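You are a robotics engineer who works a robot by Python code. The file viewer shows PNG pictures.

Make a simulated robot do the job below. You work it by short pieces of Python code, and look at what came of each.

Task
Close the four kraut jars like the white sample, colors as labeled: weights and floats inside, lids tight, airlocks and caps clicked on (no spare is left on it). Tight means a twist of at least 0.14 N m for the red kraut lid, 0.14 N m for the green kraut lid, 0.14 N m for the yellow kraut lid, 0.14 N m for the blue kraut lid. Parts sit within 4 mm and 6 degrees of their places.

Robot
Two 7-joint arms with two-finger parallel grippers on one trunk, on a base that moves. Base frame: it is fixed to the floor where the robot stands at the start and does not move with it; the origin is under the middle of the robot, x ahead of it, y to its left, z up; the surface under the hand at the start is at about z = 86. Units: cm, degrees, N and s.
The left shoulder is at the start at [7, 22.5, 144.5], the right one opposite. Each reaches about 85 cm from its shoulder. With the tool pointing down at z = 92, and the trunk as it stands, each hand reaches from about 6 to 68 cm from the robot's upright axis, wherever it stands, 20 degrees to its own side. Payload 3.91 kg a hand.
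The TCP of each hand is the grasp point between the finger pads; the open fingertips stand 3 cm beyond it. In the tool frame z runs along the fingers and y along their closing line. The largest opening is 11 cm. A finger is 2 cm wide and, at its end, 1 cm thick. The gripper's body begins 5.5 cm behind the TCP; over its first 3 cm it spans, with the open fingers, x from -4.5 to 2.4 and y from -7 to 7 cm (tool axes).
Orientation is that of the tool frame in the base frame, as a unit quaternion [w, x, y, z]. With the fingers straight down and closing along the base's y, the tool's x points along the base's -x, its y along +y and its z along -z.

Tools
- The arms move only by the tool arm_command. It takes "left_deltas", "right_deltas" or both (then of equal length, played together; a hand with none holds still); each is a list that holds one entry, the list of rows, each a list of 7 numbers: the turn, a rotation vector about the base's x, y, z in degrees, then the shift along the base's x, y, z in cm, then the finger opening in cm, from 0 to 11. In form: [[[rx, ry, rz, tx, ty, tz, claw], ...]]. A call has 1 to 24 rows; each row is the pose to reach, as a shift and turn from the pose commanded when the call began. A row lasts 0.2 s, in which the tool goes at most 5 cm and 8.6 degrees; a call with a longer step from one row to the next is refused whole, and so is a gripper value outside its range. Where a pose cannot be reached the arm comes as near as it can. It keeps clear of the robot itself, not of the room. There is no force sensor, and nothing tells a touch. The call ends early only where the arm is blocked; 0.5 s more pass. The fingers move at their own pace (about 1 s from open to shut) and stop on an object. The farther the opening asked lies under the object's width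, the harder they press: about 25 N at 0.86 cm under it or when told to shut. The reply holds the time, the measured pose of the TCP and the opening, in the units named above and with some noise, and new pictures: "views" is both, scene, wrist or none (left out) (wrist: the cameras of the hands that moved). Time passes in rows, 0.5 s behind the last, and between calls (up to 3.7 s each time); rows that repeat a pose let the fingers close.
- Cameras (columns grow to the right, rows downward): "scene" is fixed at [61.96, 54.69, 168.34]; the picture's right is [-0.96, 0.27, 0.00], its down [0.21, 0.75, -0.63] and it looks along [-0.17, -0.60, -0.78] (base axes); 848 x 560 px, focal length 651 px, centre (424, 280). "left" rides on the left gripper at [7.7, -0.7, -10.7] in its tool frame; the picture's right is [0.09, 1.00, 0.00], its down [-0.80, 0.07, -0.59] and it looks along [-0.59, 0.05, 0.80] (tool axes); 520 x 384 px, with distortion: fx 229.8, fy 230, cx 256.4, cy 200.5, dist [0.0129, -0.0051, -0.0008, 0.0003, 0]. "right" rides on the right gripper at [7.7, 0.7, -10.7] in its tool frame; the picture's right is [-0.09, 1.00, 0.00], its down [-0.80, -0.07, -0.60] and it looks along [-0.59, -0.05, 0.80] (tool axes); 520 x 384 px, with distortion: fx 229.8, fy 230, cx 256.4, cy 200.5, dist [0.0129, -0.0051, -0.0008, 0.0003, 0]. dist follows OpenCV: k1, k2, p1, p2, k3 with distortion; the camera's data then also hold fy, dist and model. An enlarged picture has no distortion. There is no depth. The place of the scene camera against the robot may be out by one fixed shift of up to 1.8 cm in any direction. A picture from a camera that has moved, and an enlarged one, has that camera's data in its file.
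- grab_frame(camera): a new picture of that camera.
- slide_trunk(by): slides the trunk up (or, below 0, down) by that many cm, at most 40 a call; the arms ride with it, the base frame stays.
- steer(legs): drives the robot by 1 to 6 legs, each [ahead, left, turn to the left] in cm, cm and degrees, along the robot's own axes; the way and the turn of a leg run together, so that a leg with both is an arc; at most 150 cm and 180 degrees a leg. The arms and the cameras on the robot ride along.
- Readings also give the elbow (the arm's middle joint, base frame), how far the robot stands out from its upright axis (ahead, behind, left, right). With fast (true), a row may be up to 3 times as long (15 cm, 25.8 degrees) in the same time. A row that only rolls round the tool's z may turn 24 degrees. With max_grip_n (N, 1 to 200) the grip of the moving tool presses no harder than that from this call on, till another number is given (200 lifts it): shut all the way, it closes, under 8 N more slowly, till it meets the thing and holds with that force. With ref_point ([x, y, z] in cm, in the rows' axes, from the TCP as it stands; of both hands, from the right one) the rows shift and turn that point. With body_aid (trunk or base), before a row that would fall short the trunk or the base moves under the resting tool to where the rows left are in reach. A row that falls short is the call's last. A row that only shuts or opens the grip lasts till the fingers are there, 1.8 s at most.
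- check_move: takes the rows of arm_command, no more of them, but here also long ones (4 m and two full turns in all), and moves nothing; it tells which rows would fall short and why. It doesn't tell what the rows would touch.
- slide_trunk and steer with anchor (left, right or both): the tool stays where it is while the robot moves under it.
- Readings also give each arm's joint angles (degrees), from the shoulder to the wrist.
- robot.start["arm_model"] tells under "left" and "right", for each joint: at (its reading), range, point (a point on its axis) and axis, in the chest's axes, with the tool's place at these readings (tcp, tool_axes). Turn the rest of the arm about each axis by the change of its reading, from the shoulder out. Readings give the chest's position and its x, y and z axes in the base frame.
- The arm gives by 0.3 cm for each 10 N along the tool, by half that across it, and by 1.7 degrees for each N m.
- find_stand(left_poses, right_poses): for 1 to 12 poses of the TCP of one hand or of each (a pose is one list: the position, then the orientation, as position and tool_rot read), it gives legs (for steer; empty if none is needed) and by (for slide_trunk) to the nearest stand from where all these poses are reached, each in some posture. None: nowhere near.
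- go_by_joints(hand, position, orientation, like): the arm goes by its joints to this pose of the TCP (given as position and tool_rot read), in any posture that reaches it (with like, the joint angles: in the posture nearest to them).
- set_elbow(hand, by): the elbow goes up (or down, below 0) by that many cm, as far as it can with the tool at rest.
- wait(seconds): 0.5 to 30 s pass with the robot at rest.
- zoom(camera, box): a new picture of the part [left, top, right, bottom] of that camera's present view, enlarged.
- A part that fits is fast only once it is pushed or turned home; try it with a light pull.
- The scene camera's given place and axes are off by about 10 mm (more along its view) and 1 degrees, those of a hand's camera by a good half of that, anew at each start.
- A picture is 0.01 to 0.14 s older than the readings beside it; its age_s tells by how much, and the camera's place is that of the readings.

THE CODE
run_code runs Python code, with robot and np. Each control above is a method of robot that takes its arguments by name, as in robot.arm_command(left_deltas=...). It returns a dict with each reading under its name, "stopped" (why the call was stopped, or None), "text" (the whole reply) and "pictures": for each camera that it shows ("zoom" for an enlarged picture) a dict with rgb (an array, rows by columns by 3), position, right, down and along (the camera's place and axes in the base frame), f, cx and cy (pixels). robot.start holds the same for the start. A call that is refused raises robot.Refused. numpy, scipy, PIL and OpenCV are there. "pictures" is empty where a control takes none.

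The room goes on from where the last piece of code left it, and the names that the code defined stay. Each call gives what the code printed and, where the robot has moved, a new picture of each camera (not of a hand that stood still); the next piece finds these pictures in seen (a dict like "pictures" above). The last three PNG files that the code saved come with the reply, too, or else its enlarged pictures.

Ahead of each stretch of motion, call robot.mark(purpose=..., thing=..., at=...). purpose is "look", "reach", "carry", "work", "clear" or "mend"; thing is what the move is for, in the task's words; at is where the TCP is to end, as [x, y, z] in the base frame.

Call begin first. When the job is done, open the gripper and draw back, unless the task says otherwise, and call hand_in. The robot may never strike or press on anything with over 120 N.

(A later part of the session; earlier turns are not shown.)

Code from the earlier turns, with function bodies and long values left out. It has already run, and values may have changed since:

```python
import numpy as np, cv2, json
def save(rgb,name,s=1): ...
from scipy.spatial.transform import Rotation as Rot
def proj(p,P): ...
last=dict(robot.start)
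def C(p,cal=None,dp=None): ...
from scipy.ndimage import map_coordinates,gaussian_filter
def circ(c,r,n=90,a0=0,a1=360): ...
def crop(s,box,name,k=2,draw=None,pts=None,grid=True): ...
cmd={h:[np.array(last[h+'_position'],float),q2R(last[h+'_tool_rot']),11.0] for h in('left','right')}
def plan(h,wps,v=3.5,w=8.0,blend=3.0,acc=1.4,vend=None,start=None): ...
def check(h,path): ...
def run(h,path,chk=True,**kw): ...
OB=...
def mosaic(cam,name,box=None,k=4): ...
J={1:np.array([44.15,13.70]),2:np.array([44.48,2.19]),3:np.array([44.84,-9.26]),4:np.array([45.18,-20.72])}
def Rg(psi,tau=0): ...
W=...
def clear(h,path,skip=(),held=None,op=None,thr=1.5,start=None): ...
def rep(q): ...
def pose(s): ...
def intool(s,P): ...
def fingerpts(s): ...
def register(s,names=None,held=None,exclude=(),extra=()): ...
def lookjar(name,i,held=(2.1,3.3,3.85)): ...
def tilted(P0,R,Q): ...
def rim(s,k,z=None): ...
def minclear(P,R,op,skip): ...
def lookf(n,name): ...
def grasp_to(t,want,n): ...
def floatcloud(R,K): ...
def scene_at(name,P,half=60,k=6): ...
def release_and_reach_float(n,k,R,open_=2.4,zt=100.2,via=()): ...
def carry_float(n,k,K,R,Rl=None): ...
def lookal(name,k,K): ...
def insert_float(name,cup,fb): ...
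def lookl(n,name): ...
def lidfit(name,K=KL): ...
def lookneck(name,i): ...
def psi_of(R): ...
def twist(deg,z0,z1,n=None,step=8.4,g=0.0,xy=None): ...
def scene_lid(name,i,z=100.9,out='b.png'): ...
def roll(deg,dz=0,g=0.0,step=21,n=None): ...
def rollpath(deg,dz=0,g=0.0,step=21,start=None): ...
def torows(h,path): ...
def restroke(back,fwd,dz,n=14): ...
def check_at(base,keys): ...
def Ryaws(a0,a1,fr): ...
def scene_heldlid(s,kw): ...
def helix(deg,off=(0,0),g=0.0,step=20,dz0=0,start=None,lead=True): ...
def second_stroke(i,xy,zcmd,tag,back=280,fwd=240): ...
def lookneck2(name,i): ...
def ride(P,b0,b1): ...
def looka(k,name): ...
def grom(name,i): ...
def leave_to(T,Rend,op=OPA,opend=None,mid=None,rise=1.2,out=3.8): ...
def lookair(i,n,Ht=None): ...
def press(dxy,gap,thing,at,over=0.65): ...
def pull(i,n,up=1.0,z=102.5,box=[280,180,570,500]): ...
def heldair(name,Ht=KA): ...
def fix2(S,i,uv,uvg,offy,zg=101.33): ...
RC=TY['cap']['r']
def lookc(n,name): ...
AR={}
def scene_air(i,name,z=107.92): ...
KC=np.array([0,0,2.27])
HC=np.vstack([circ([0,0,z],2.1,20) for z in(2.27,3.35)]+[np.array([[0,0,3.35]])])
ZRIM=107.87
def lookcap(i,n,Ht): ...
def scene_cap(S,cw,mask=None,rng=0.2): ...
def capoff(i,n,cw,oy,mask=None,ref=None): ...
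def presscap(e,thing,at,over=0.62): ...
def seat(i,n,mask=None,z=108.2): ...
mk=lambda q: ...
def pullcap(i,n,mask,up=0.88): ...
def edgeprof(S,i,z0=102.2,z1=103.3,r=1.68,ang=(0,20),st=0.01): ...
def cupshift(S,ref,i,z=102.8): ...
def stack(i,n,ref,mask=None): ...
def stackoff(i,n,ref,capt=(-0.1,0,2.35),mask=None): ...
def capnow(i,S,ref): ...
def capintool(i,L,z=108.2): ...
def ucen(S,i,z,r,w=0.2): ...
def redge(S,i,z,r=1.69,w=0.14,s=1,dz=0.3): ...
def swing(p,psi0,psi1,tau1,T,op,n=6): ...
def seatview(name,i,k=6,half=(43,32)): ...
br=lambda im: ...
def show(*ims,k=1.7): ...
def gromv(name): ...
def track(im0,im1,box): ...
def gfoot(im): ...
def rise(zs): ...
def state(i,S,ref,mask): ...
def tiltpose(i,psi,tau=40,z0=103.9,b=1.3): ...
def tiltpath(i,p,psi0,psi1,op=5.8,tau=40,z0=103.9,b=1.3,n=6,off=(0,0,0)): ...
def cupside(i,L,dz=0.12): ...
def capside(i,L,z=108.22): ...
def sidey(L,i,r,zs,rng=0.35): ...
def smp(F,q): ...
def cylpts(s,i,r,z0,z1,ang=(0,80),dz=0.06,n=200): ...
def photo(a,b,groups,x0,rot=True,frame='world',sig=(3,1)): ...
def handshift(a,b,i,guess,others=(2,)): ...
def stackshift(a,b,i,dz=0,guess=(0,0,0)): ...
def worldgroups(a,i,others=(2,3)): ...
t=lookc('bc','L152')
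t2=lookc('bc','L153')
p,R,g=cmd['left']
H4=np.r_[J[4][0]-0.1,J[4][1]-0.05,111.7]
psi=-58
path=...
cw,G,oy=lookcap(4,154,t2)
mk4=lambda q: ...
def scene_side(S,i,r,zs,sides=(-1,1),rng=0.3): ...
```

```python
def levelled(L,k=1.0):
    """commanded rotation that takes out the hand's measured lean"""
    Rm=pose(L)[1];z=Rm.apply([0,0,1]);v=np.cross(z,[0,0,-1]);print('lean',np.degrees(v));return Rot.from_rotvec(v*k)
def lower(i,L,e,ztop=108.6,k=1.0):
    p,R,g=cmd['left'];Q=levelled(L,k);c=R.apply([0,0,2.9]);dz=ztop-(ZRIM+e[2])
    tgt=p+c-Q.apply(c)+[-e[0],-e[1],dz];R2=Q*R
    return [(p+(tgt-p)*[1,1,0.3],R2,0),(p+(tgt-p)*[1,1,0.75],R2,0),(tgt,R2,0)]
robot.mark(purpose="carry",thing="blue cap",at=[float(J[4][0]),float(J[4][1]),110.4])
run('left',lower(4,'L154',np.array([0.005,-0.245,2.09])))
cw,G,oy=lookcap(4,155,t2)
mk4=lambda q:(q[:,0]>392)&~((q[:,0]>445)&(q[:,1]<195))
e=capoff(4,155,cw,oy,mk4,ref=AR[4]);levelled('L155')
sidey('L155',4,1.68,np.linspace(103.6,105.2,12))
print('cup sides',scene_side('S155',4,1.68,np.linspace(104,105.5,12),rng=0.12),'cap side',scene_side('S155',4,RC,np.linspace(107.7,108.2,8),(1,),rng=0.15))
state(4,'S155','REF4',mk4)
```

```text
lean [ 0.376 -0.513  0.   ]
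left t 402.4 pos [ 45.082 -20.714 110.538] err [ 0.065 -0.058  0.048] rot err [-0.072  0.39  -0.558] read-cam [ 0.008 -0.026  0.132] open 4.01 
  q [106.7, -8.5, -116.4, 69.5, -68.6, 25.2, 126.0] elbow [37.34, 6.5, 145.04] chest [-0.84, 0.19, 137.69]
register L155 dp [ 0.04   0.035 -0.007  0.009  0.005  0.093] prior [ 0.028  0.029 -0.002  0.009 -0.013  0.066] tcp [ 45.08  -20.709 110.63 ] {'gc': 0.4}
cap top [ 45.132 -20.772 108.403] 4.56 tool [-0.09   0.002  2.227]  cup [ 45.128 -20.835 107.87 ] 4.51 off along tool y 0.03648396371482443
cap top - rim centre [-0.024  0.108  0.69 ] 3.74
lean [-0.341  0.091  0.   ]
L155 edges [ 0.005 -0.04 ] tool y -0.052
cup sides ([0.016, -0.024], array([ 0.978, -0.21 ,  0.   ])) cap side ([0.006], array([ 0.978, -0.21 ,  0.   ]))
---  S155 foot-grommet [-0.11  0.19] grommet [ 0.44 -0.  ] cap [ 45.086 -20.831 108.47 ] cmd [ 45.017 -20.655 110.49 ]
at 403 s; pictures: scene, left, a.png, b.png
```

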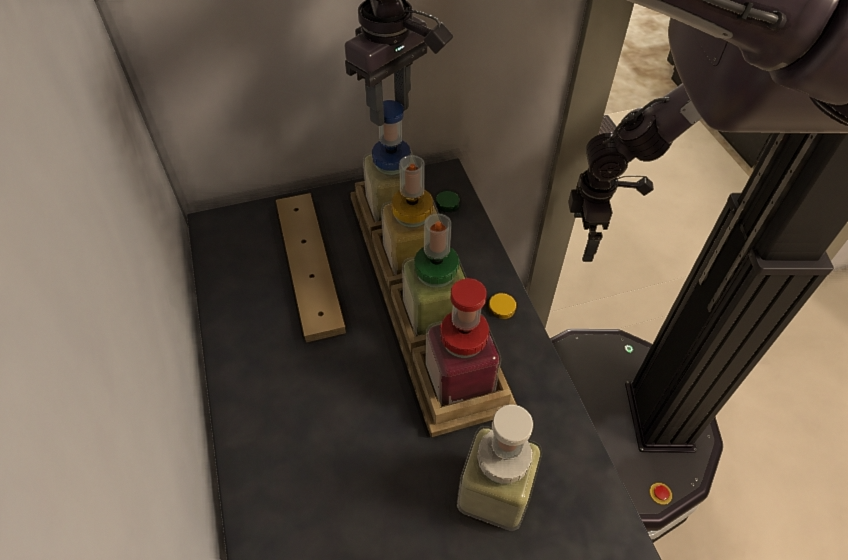

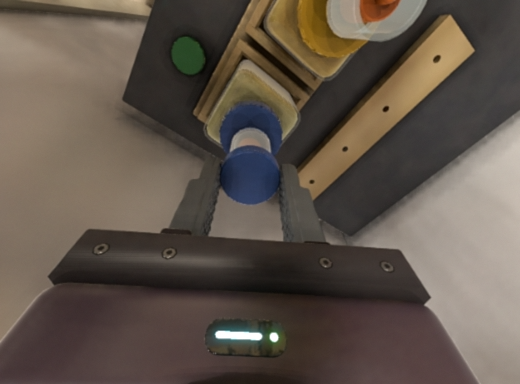

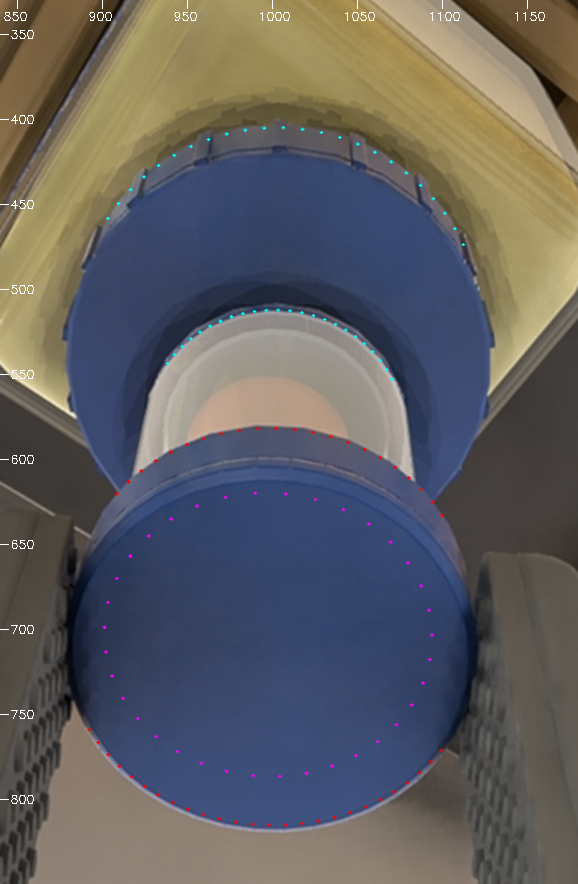

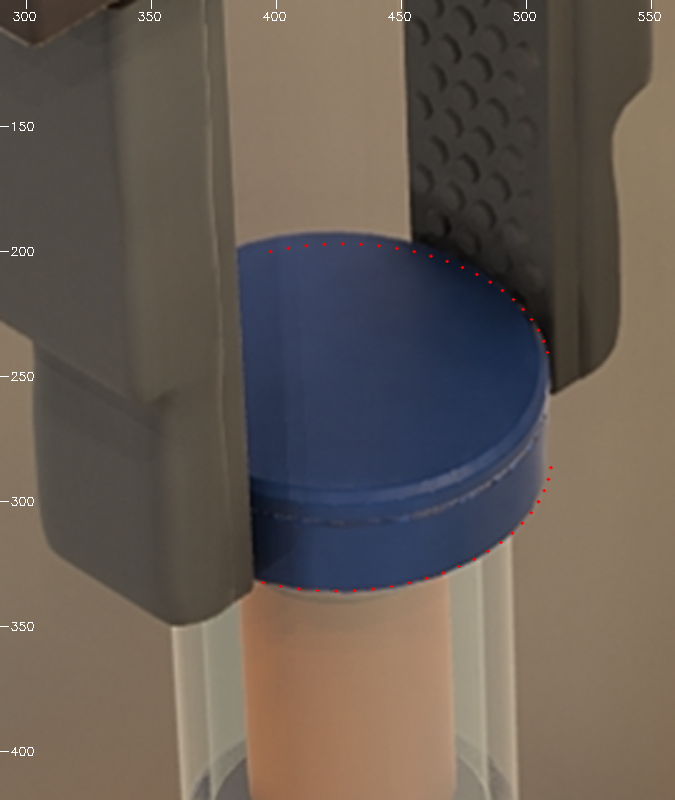

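```python
def presson(L,e,gap,over=0.53,k=0.5):
    p,R,g=cmd['left'];Q=levelled(L,k);c=R.apply([0,0,2.9]);b=p+c-Q.apply(c)+[-e[0],-e[1],0];R2=Q*R
    run('left',[(b-[0,0,z],R2,0) for z in(gap-0.2,gap,gap+over*0.55,gap+over)]);return b-[0,0,gap]
robot.mark(purpose="work",thing="blue cap",at=[float(J[4][0]),float(J[4][1]),110.3])
pn=presson('L155',[-0.008,0.065],0.3)
mk4=lambda q:(q[:,0]>392)&~((q[:,0]>445)&(q[:,1]<205))
state(4,'S156','REF4',mk4);tt=capintool(4,'L156');levelled('L156')
im=crop('S156',[290,100,560,520],'b.png',2.2,[circ([*J[4],102.71],1.68,24)])
```

```text
lean [-0.341  0.091  0.   ]
left t 403.7 pos [ 45.099 -20.885 110.234] err [ 0.072 -0.173  0.574] rot err [ 0.285  0.389 -0.508] read-cam [0.041 0.075 0.106] open 4.01 
  q [106.0, -9.1, -116.7, 68.5, -68.5, 25.2, 125.7] elbow [37.61, 6.43, 144.68] chest [-0.81, 0.31, 137.83]
---  S156 foot-grommet [1.26 0.69] grommet [0.26 0.03] cap [ 45.063 -20.831 108.151] cmd [ 45.027 -20.712 109.66 ]
register L156 dp [ 0.005  0.119  0.048 -0.027  0.059  0.076] prior [-0.024  0.07   0.061  0.039  0.016  0.05 ] tcp [ 45.034 -20.782 110.315] {'gc': 0.4}
cap top in tool [-0.026  0.012  2.115] 4.92
lean [-0.465 -0.011 -0.   ]
at 404 s; pictures: scene, left, a.png, b.png
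```

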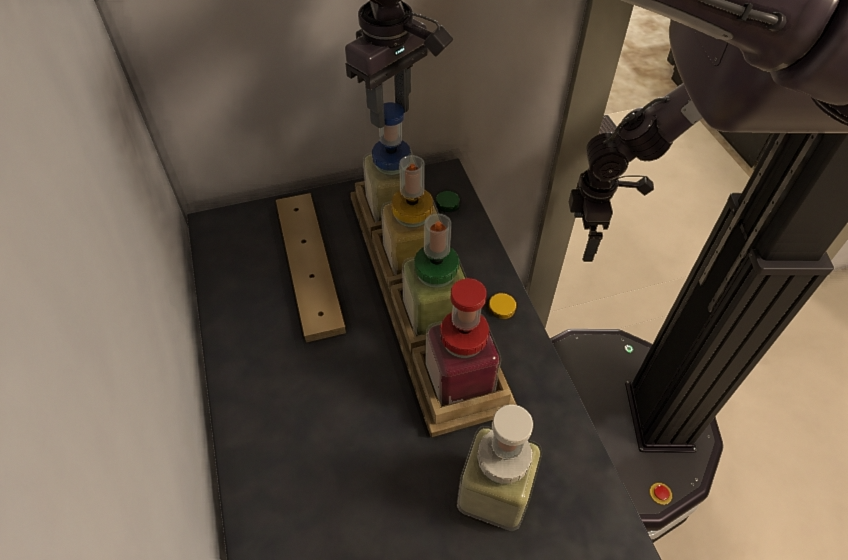

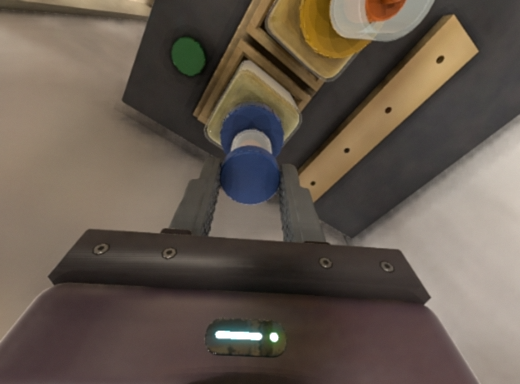

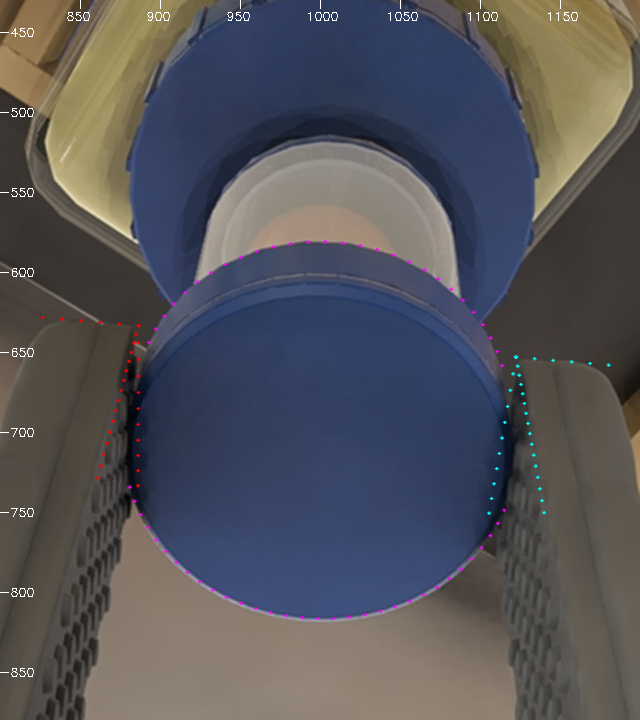

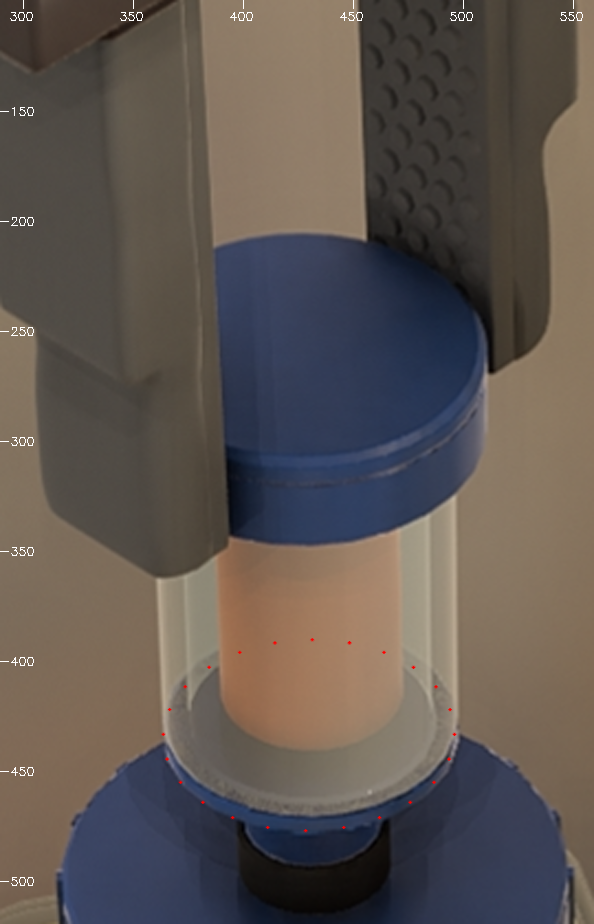

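```python
p,R,g=cmd['left'];p=p.copy()
robot.mark(purpose="work",thing="blue cap",at=[float(v) for v in pn+[0,0,0.2]])
run('left',[(p+[0,0,0.25],R,0)]*5,max_grip_n=1)
state(4,'S157','REF4',mk4);tt=capintool(4,'L157')
run('left',[(p+[0,0,z],R,0) for z in(0.4,0.6,0.8)])
state(4,'S158','REF4',mk4);tt=capintool(4,'L158')
save(np.hstack([crop(S,[290,100,560,520],None,2.2,[circ([*J[4],102.71],1.68,24)]) for S in('S157','S158')]),'b.png')
```

```text
left t 405.6 pos [ 45.186 -20.798 110.064] err [ 0.16  -0.087  0.154] rot err [ 0.133  0.593 -0.452] read-cam [-0.206  0.088  0.076] open 4.05 
  q [105.8, -8.8, -116.6, 68.9, -68.5, 24.9, 125.8] elbow [37.43, 6.65, 144.93] chest [-0.79, 0.31, 137.72]
---  S157 foot-grommet [1.37 0.96] grommet [ 0.34 -0.07] cap [ 45.052 -20.831 108.136] cmd [ 45.027 -20.712 109.91 ]
register L157 dp [ 0.062 -0.009  0.013 -0.152  0.08   0.063] prior [ 0.034 -0.051  0.025 -0.097  0.039  0.039] tcp [ 45.021 -20.707 110.125] {'gc': 0.3}
cap top in tool [-0.011  0.016  1.925] 4.73
left t 407.5 pos [ 45.177 -20.787 110.632] err [ 0.15  -0.075  0.172] rot err [ 0.226  0.493 -0.528] read-cam [-0.077  0.057  0.058] open 4.07 
  q [106.3, -8.7, -116.3, 69.0, -68.9, 25.2, 125.7] elbow [37.43, 6.31, 144.97] chest [-0.78, 0.31, 137.72]
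---  S158 foot-grommet [  0.6  -13.82] grommet [ 0.33 -0.06] cap [ 45.053 -20.831 108.582] cmd [ 45.027 -20.712 110.46 ]
register L158 dp [-0.013  0.135 -0.035 -0.123  0.061  0.055] prior [-0.036  0.08  -0.024 -0.034  0.027  0.04 ] tcp [ 45.045 -20.723 110.665] {'gc': 0.4}
cap top in tool [-0.431  0.008  2.462] 3.3
at 409 s; pictures: scene, left, a.png, b.png
```

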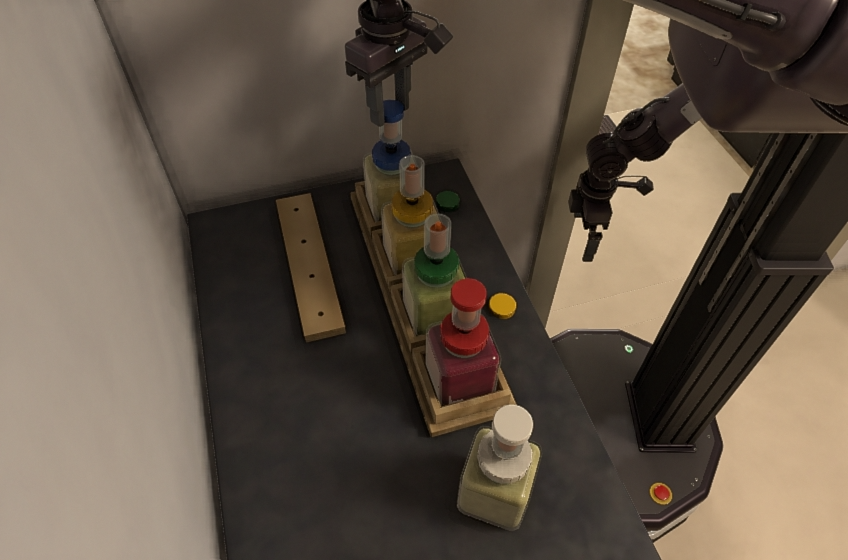

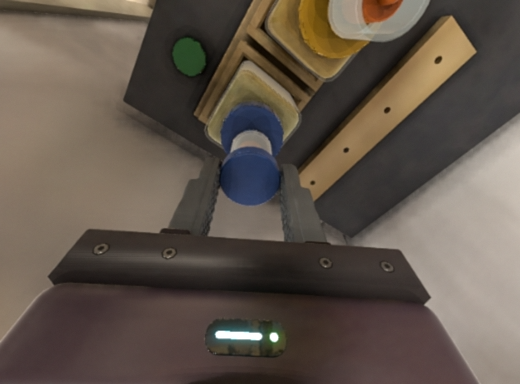

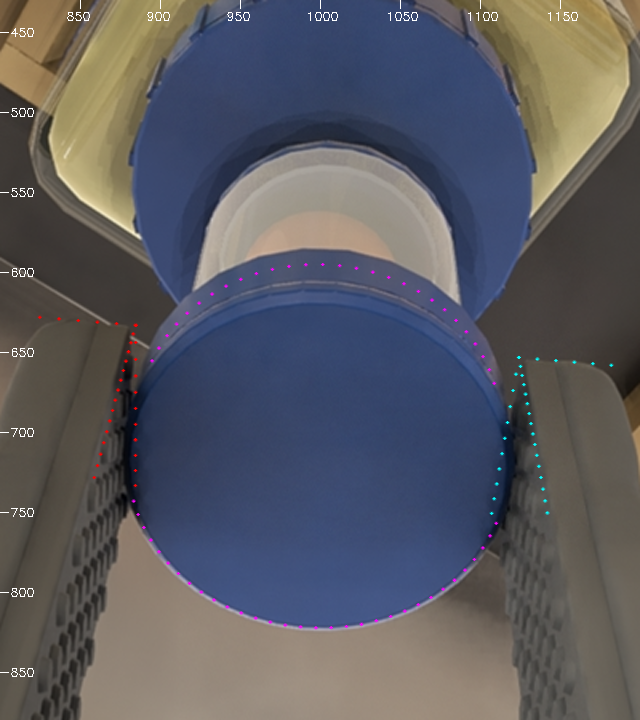

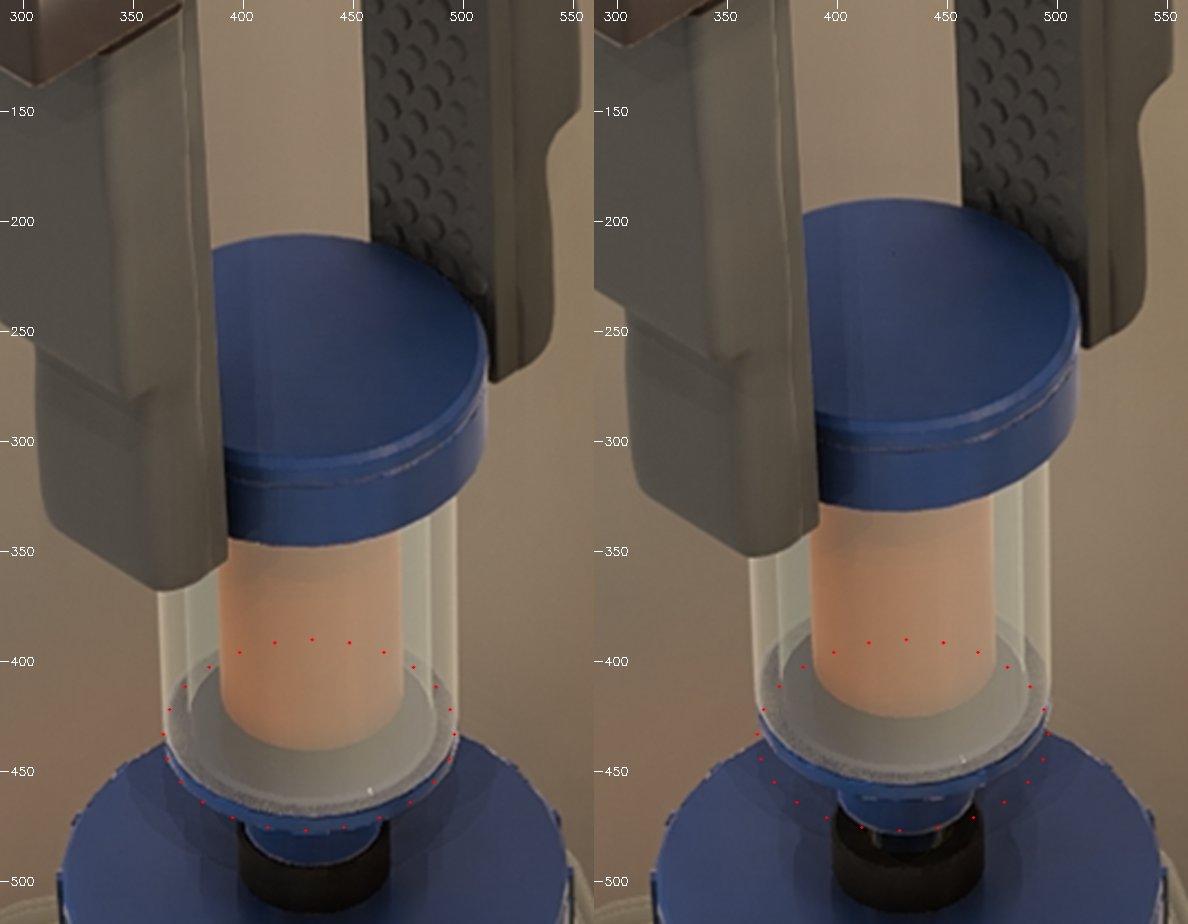

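```python
W['cap4']=('c',J[4],2.07,107.15,108.45)
p,R,g=cmd['left'];p1=p-[0,0,0.3]
def tiltplan(i,p1,R,psi0,psi1,off):
    wp=tiltpath(i,p1,psi0,psi1,off=off);return plan('left',wp,start=[p1,R,5.8])
for psi in(-35,-45):
    path=tiltplan(4,p1,R,-58,psi,(-0.1,0.05,-0.1))
    print(psi,check('left',[(p1,R,5.8)]+path)[:300]);clear('left',path,start=[p1,R,5.8],thr=2.5)
psi=-35;path=tiltplan(4,p1,R,-58,psi,(-0.1,0.05,-0.1))
robot.mark(purpose="mend",thing="blue airlock",at=[float(v) for v in path[-1][0]])
run('left',[(p1,R,0),(p1,R,5.8)],chk=False,max_grip_n=26);assert last['left_opening']>5.5
run('left',path)
def lookcup(i,L):
    mosaic('left',L);register(L);wc,P=cupside(i,L)
    a=sidey(L,i,1.68,np.linspace(103.2,104.6,10));b=sidey(L,i,0.9,np.linspace(100.85,101.25,5))
    crop(L,[700,250,1350,950],'a.png',1.3,fingerpts(L)+[P]);return a,b
ya,yb=lookcup(4,'L159')
```

```text
-35 every row is in reach
clearance 8 rows {'cap4': (0.79, 'tip', 1), 'neck4': (1.05, 'tip', 7), 'air4': (1.16, 'tip', 1), 'grom4': (2.05, 'tip', 7), 'air3': (2.17, 'rail', 7)}
-45 every row is in reach
clearance 7 rows {'cap4': (0.79, 'fing', 4), 'neck4': (1.05, 'tip', 6), 'air4': (1.16, 'fing', 6), 'air3': (1.29, 'rail', 6), 'grom4': (2.03, 'tip', 6)}
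left t 409.5 pos [ 45.021 -20.779 110.222] err [-0.006 -0.067  0.062] rot err [ 0.327  0.486 -0.412] read-cam [ 0.159  0.039 -0.052] open 5.76 
  q [105.9, -8.8, -116.5, 68.8, -68.7, 25.1, 125.7] elbow [37.59, 6.3, 144.72] chest [-0.78, 0.3, 137.72]
left t 411.5 pos [ 44.439 -20.263 104.947] err [0.076 0.039 0.151] rot err [ 0.153  0.332 -0.769] read-cam [-0.119 -0.047  0.073] open 5.76 
  q [93.7, 7.1, -114.9, 100.4, -50.9, -38.0, 157.2] elbow [41.22, 14.07, 138.97] chest [-0.84, 0.23, 137.7]
register L159 dp [ 0.051  0.026  0.005 -0.06  -0.024  0.037] prior [ 0.051  0.026  0.005 -0.06  -0.024  0.037] tcp [ 44.38  -20.286 104.983] {}
cup axis [ 45.01  -20.549 102.81 ] 2.91 in tool [0.178 0.156 1.259]
L159 edges [0.13 0.13] tool y 0.137
L159 edges [0.09 0.12] tool y 0.114
at 412 s; pictures: scene, left, a.png
```

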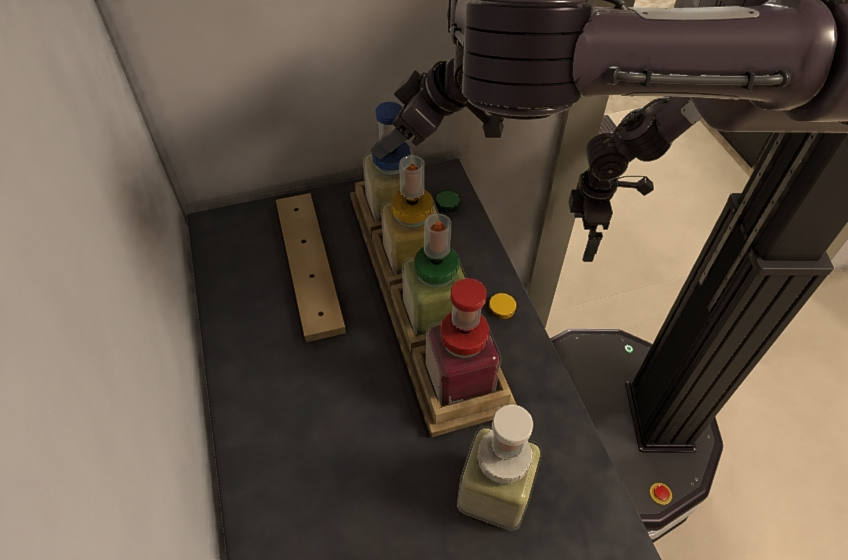

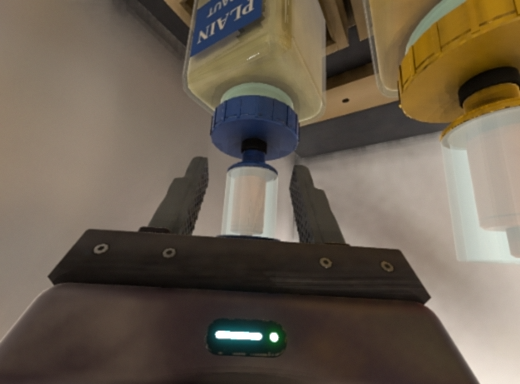

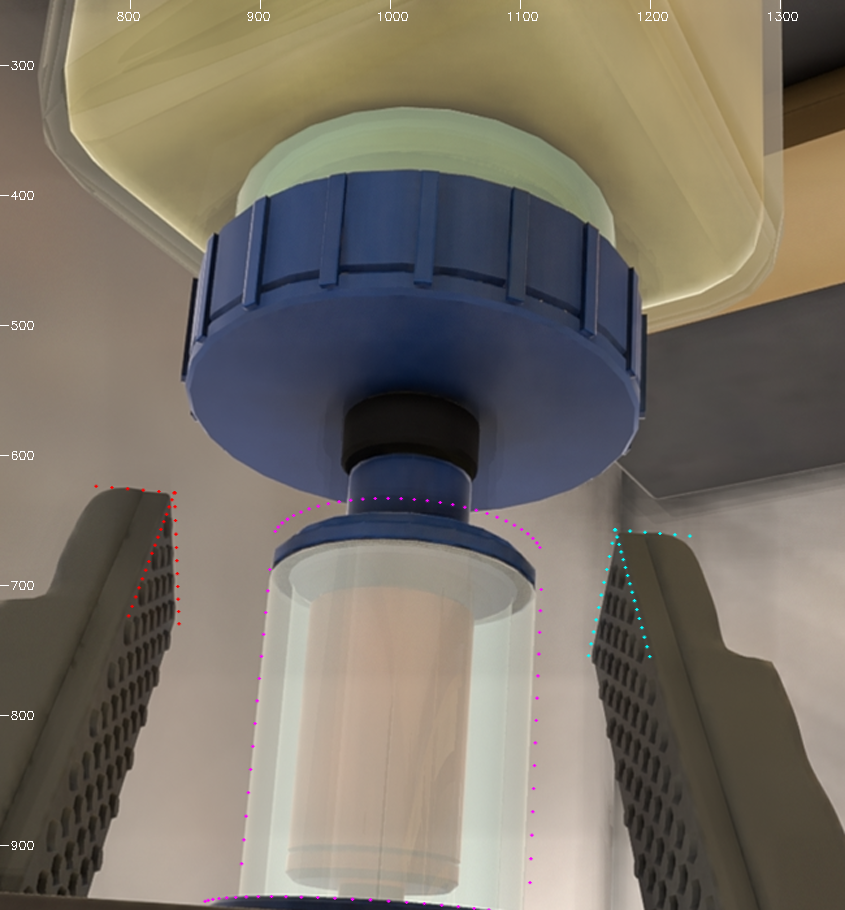

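```python
def griplift(i,dy,n):
    p,R,g=cmd['left'];ph=p+R.apply([0,dy,0])
    run('left',[(ph,R,4.6),(ph,R,0)],max_grip_n=26)
    mosaic('left','L%d'%n);register('L%d'%n);g0=gromv('L%dg'%n).copy()
    run('left',[(ph+[0,0,z],R,0) for z in(0.6,1.5,2.0,1.4,0.8)])
    L='L%d'%(n+1);mosaic('left',L);register(L);sidey(L,i,0.9,np.linspace(100.85,101.25,5));sidey(L,i,1.68,np.linspace(104.2,105.6,10))
    print('hand',handshift('L%d'%n,L,i,[0,0,0.8],others=()))
    g1=gromv(L+'g').copy();show(g0,g1);return ph
ph=griplift(4,0.13,160)
```

```text
left t 412.7 pos [ 44.463 -20.282 104.804] err [ 0.025 -0.087  0.008] rot err [ 0.311  0.352 -0.814] read-cam [-0.013  0.112  0.266] open 3.3 
  q [92.9, 7.8, -114.0, 100.4, -51.4, -38.6, 156.2] elbow [41.43, 14.04, 138.14] chest [-0.85, 0.22, 137.63]
register L160 dp [-0.05  -0.053  0.017 -0.006  0.056  0.133] prior [-0.05  -0.053  0.017 -0.006  0.056  0.133] tcp [ 44.456 -20.226 104.937] {}
left t 414.0 pos [ 44.533 -20.327 105.777] err [ 0.095 -0.131  0.181] rot err [ 0.23   0.23  -0.706] read-cam [-0.033  0.047  0.053] open 3.3 
  q [90.2, 9.7, -109.8, 100.6, -54.1, -40.2, 153.7] elbow [41.81, 15.3, 137.27] chest [-0.71, 0.19, 137.75]
register L161 dp [-0.01   0.008 -0.037 -0.017  0.023  0.027] prior [-0.01   0.008 -0.037 -0.017  0.023  0.027] tcp [ 44.517 -20.303 105.803] {}
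L161 edges [-0.025 -0.005] tool y -0.079
L161 edges [0.04 0.06] tool y -0.011
hand (array([ 0.042,  0.004,  0.78 ,  0.071, -0.086,  0.002]), 0.165)
at 414 s; pictures: scene, left, a.png
```

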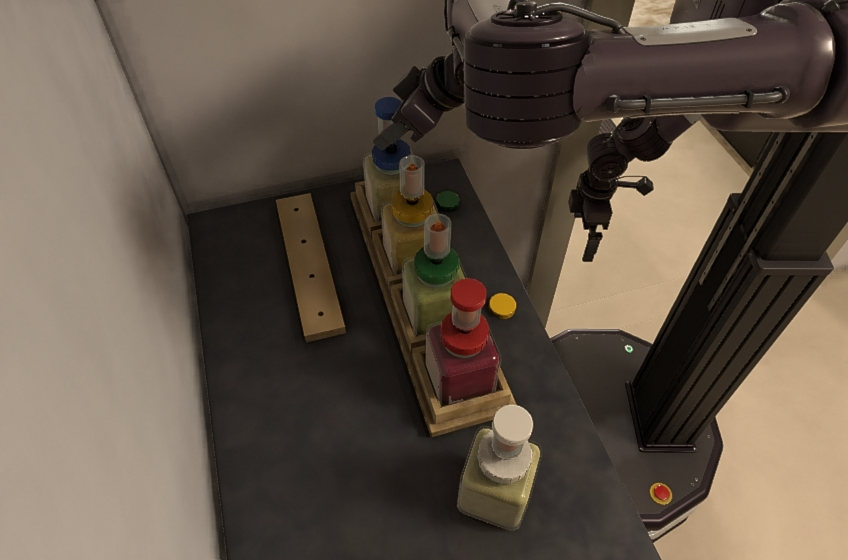

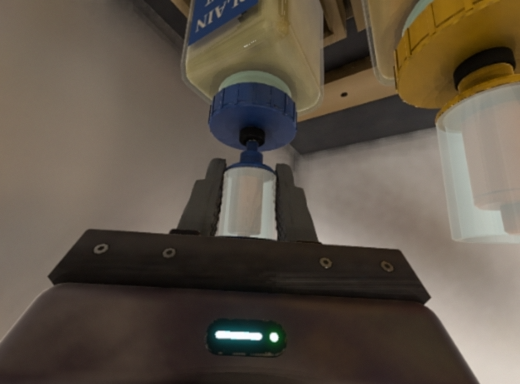

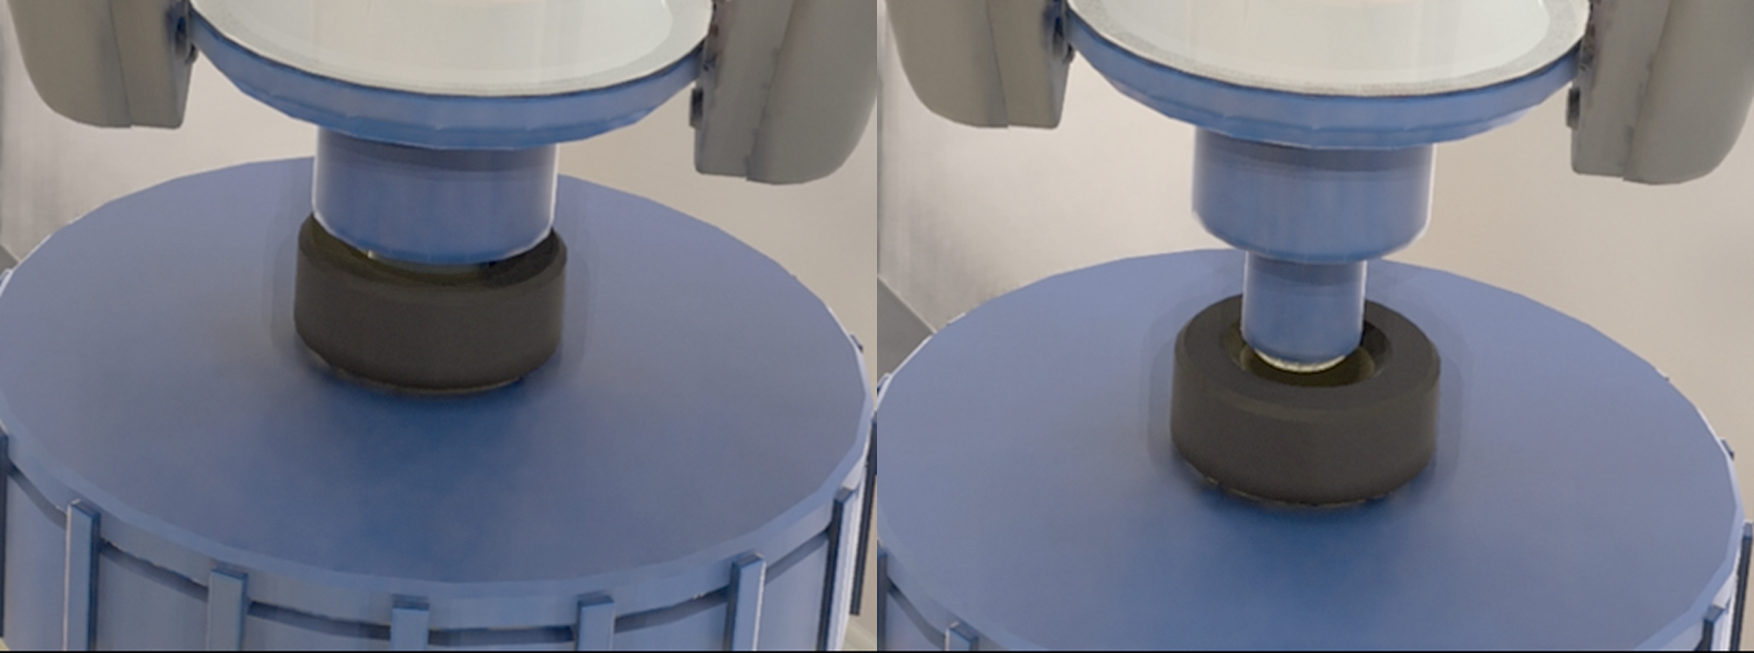

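```python
def presscup(i,ph,psi,n,thing,gap=0.13):
    R=cmd['left'][1];u=np.array([-np.cos(np.radians(psi)),-np.sin(np.radians(psi)),0]);h=ph-[0,0,gap]
    robot.mark(purpose="work",thing=thing,at=[float(v) for v in h+[0,0,0.3]])
    run('left',[(h+[0,0,0.47],R,0),(h+[0,0,0.02],R,0),(h+[0,0,-0.35]-0.06*u,R,0),(h+[0,0,-0.58]-0.1*u,R,0),(h+[0,0,-0.58]-0.1*u,R,0),(h+[0,0,-0.3]-0.05*u,R,0),(h+[0,0,-0.03],R,0)])
    mosaic('left','L%d'%(n+2));print('hand',handshift('L%d'%n,'L%d'%(n+2),i,[0,0,-0.1],others=()));g2=gromv('L%dg'%(n+2)).copy()
    pn=h+[0,0,-0.03]
    run('left',[(pn,R,0)]*4+[(pn+[0,0,0.1]+0.03*u,R,0),(pn+[0,0,0.2]+0.05*u,R,0),(pn+[0,0,0.3]+0.07*u,R,0)],max_grip_n=3)
    mosaic('left','L%d'%(n+3));print('hand',handshift('L%d'%n,'L%d'%(n+3),i,[0,0,0.05],others=()),'cmd',cmd['left'][0]-ph);g3=gromv('L%dg'%(n+3)).copy()
    show(g2,g3);return g3
g3=presscup(4,ph+[-0.035,-0.005,0],-35,160,"blue airlock")
```

```text
left t 416.1 pos [ 44.394 -20.159 104.73 ] err [-0.009  0.042  0.094] rot err [ 0.268  0.293 -0.837] read-cam [ 0.046 -0.001  0.1  ] open 3.3 
  q [89.0, 9.5, -110.5, 99.8, -52.7, -41.1, 152.5] elbow [41.62, 15.21, 136.29] chest [-0.73, 0.21, 137.75]
hand (array([-0.006, -0.01 , -0.153, -0.075, -0.008, -0.043]), 0.107)
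left t 417.6 pos [ 44.38 -20.27 104.76] err [ 0.035 -0.11  -0.176] rot err [ 0.391  0.429 -0.298] read-cam [0.05 0.09 0.08] open 3.34 
  q [88.8, 9.3, -110.1, 99.7, -53.5, -41.2, 153.2] elbow [41.45, 14.84, 136.03] chest [-0.68, 0.19, 137.74]
hand (array([-0.009, -0.03 , -0.158,  0.025,  0.061,  0.513]), 0.109) cmd [-0.057  0.04   0.14 ]
at 418 s; pictures: scene, left, a.png
```

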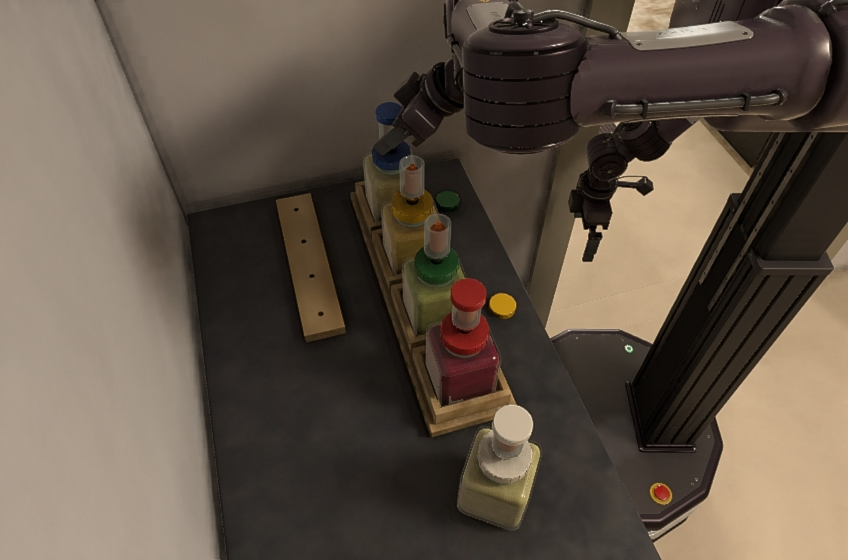

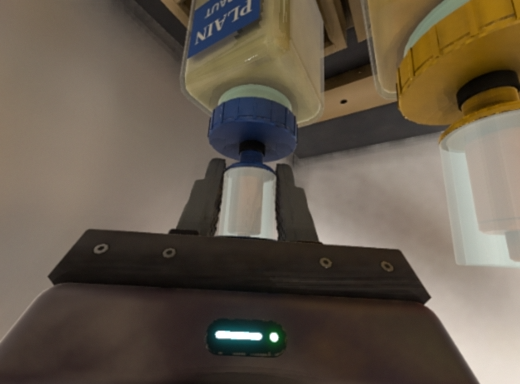

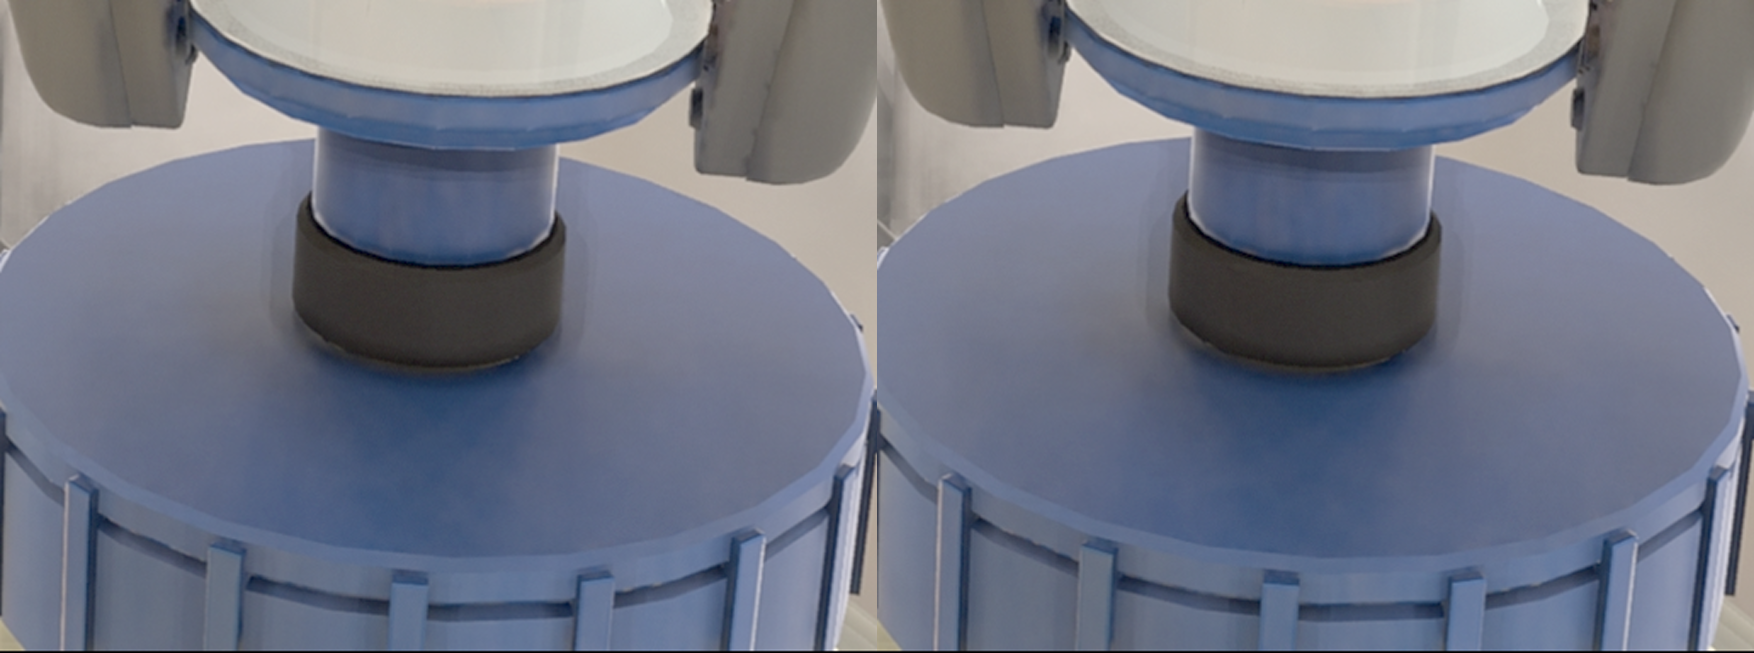

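```python
p,R,g=cmd['left'];p=p.copy();u=np.array([-np.cos(np.radians(-35)),-np.sin(np.radians(-35)),0])
robot.mark(purpose="clear",thing="blue airlock",at=[float(v) for v in p])
run('left',[(p,R,6.2)],chk=False,max_grip_n=24);assert last['left_opening']>6.0
mosaic('left','L164');print('hand',handshift('L160','L164',4,[0,0,0.12],others=()));g4=gromv('L164g').copy();show(g3,g4)
x,y=OB['gc'][1:3];Tg=np.array([x-0.15,y+0.03,91.4])
for psi in(-15,-22):
    path=plan('left',[(p+5.5*u+[0,0,0.6],Rg(-33,34),6.2),(np.array([34.6,-20.3,99.5]),Rg(psi-3,10),6.2),(Tg+[-0.2,0,3],Rg(psi,0),6.2),(Tg,Rg(psi),6.2)])
    print(psi,check('left',path));clear('left',path,thr=3,skip=('gc',))
```

```text
left t 418.8 pos [ 44.244 -20.442 104.865] err [-0.102 -0.281 -0.071] rot err [ 0.187  0.052 -0.453] read-cam [0.056 0.272 0.045] open 6.14 
  q [88.8, 9.3, -110.1, 99.9, -53.6, -41.7, 153.4] elbow [41.45, 14.84, 136.03] chest [-0.72, 0.19, 137.75]
hand (array([-0.06 , -0.03 , -0.038, -0.05 , -0.365,  0.564]), 0.125)
-15 every row is in reach
clearance 10 rows {'jar4': (1.18, 'box', 9), 'neck4': (1.25, 'tip', 0), 'air4': (1.3, 'tip', 0), 'cap4': (1.38, 'fing', 0), 'rack': (2.01, 'fing', 9), 'air3': (2.12, 'rail', 0), 'grom4': (2.26, 'tip', 0), 'table': (2.4, 'tip', 9), 'jar3': (2.67, 'tip', 3), 'neck3': (2.79, 'tip', 2)}
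-22 every row is in reach
clearance 9 rows {'jar4': (1.14, 'box', 8), 'neck4': (1.25, 'tip', 0), 'air4': (1.29, 'tip', 0), 'cap4': (1.41, 'fing', 0), 'rack': (1.53, 'fing', 8), 'air3': (2.13, 'rail', 0), 'grom4': (2.27, 'tip', 0), 'table': (2.4, 'tip', 8), 'jar3': (2.7, 'tip', 3), 'neck3': (2.87, 'tip', 2)}
at 419 s; pictures: scene, left, a.png
```

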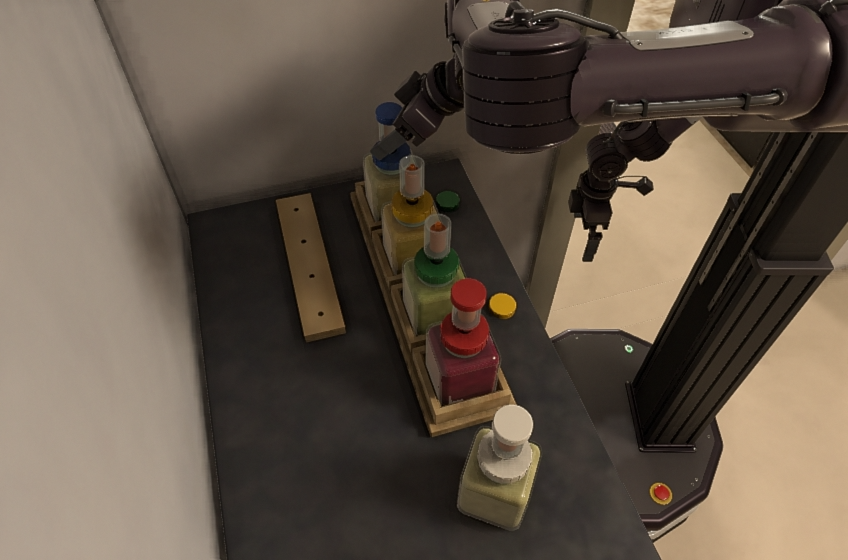

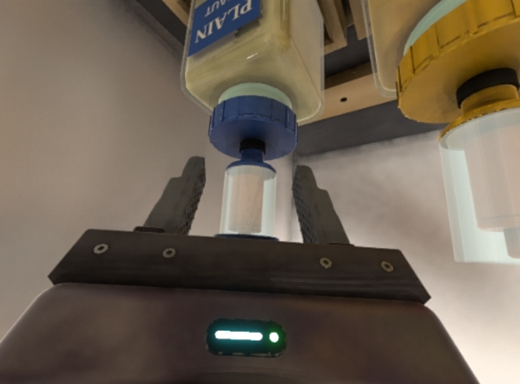

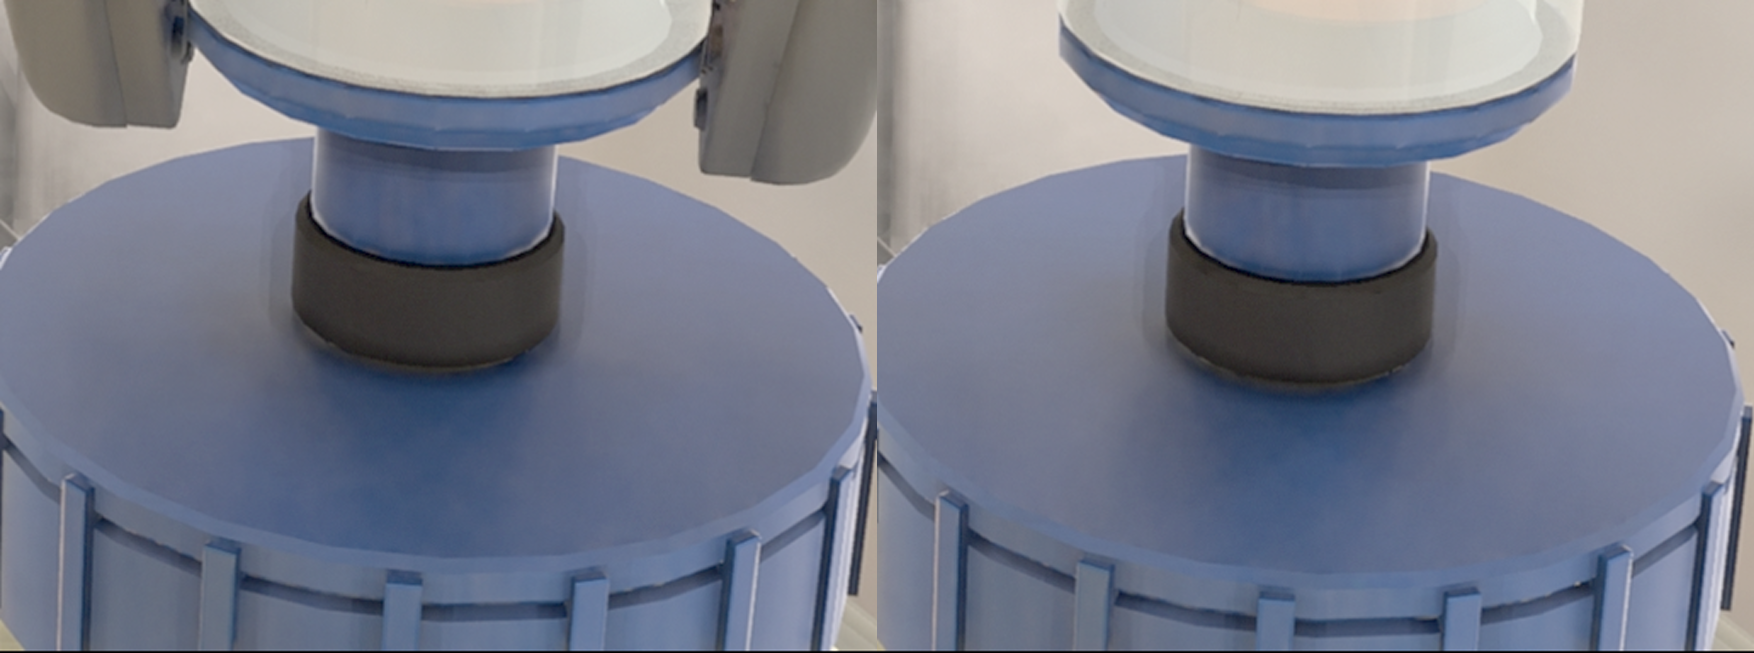

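```python
psi=-18
path=plan('left',[(p+5.5*u+[0,0,0.6],Rg(-33,34),6.2),(np.array([34.6,-20.3,99.5]),Rg(psi-3,10),6.2),(Tg+[-0.2,0,3],Rg(psi,0),6.2),(Tg,Rg(psi),6.2)])
robot.mark(purpose="reach",thing="green cap",at=[float(x),float(y),89.2])
run('left',path)
t=lookc('gc','L165')
state(4,'S165','REF4',None)
im=crop('S165',[290,100,560,520],'b.png',2.0,[circ([*J[4],102.71],1.68,24)])
```

```text
left t 421.6 pos [ 35.289 -21.491  91.498] err [ 0.141 -0.122  0.098] rot err [-0.221  0.067 -0.591] read-cam [-0.139 -0.039  0.072] open 6.14 
  q [69.9, -10.5, -105.3, 61.9, -70.3, -12.1, 160.0] elbow [36.01, 5.75, 127.32] chest [-0.83, 0.16, 138.13]
register L165 dp [-0.06   0.008 -0.025 -0.208 -0.046  0.12 ] prior [-0.059 -0.006 -0.025 -0.07  -0.019  0.036] tcp [ 35.081 -21.537  91.619] {'gc': 1.0}
gc [ 35.3 -21.4] n 42 med 1.0
cap top in tool [-0.166  0.226  4.678]
---  S165 foot-grommet [-0.45  0.08] grommet [ 0.22 -0.13] cap [ 45.162 -20.831 108.212] cmd [ 35.148 -21.369  91.4  ]
at 422 s; pictures: scene, left, a.png, b.png
```

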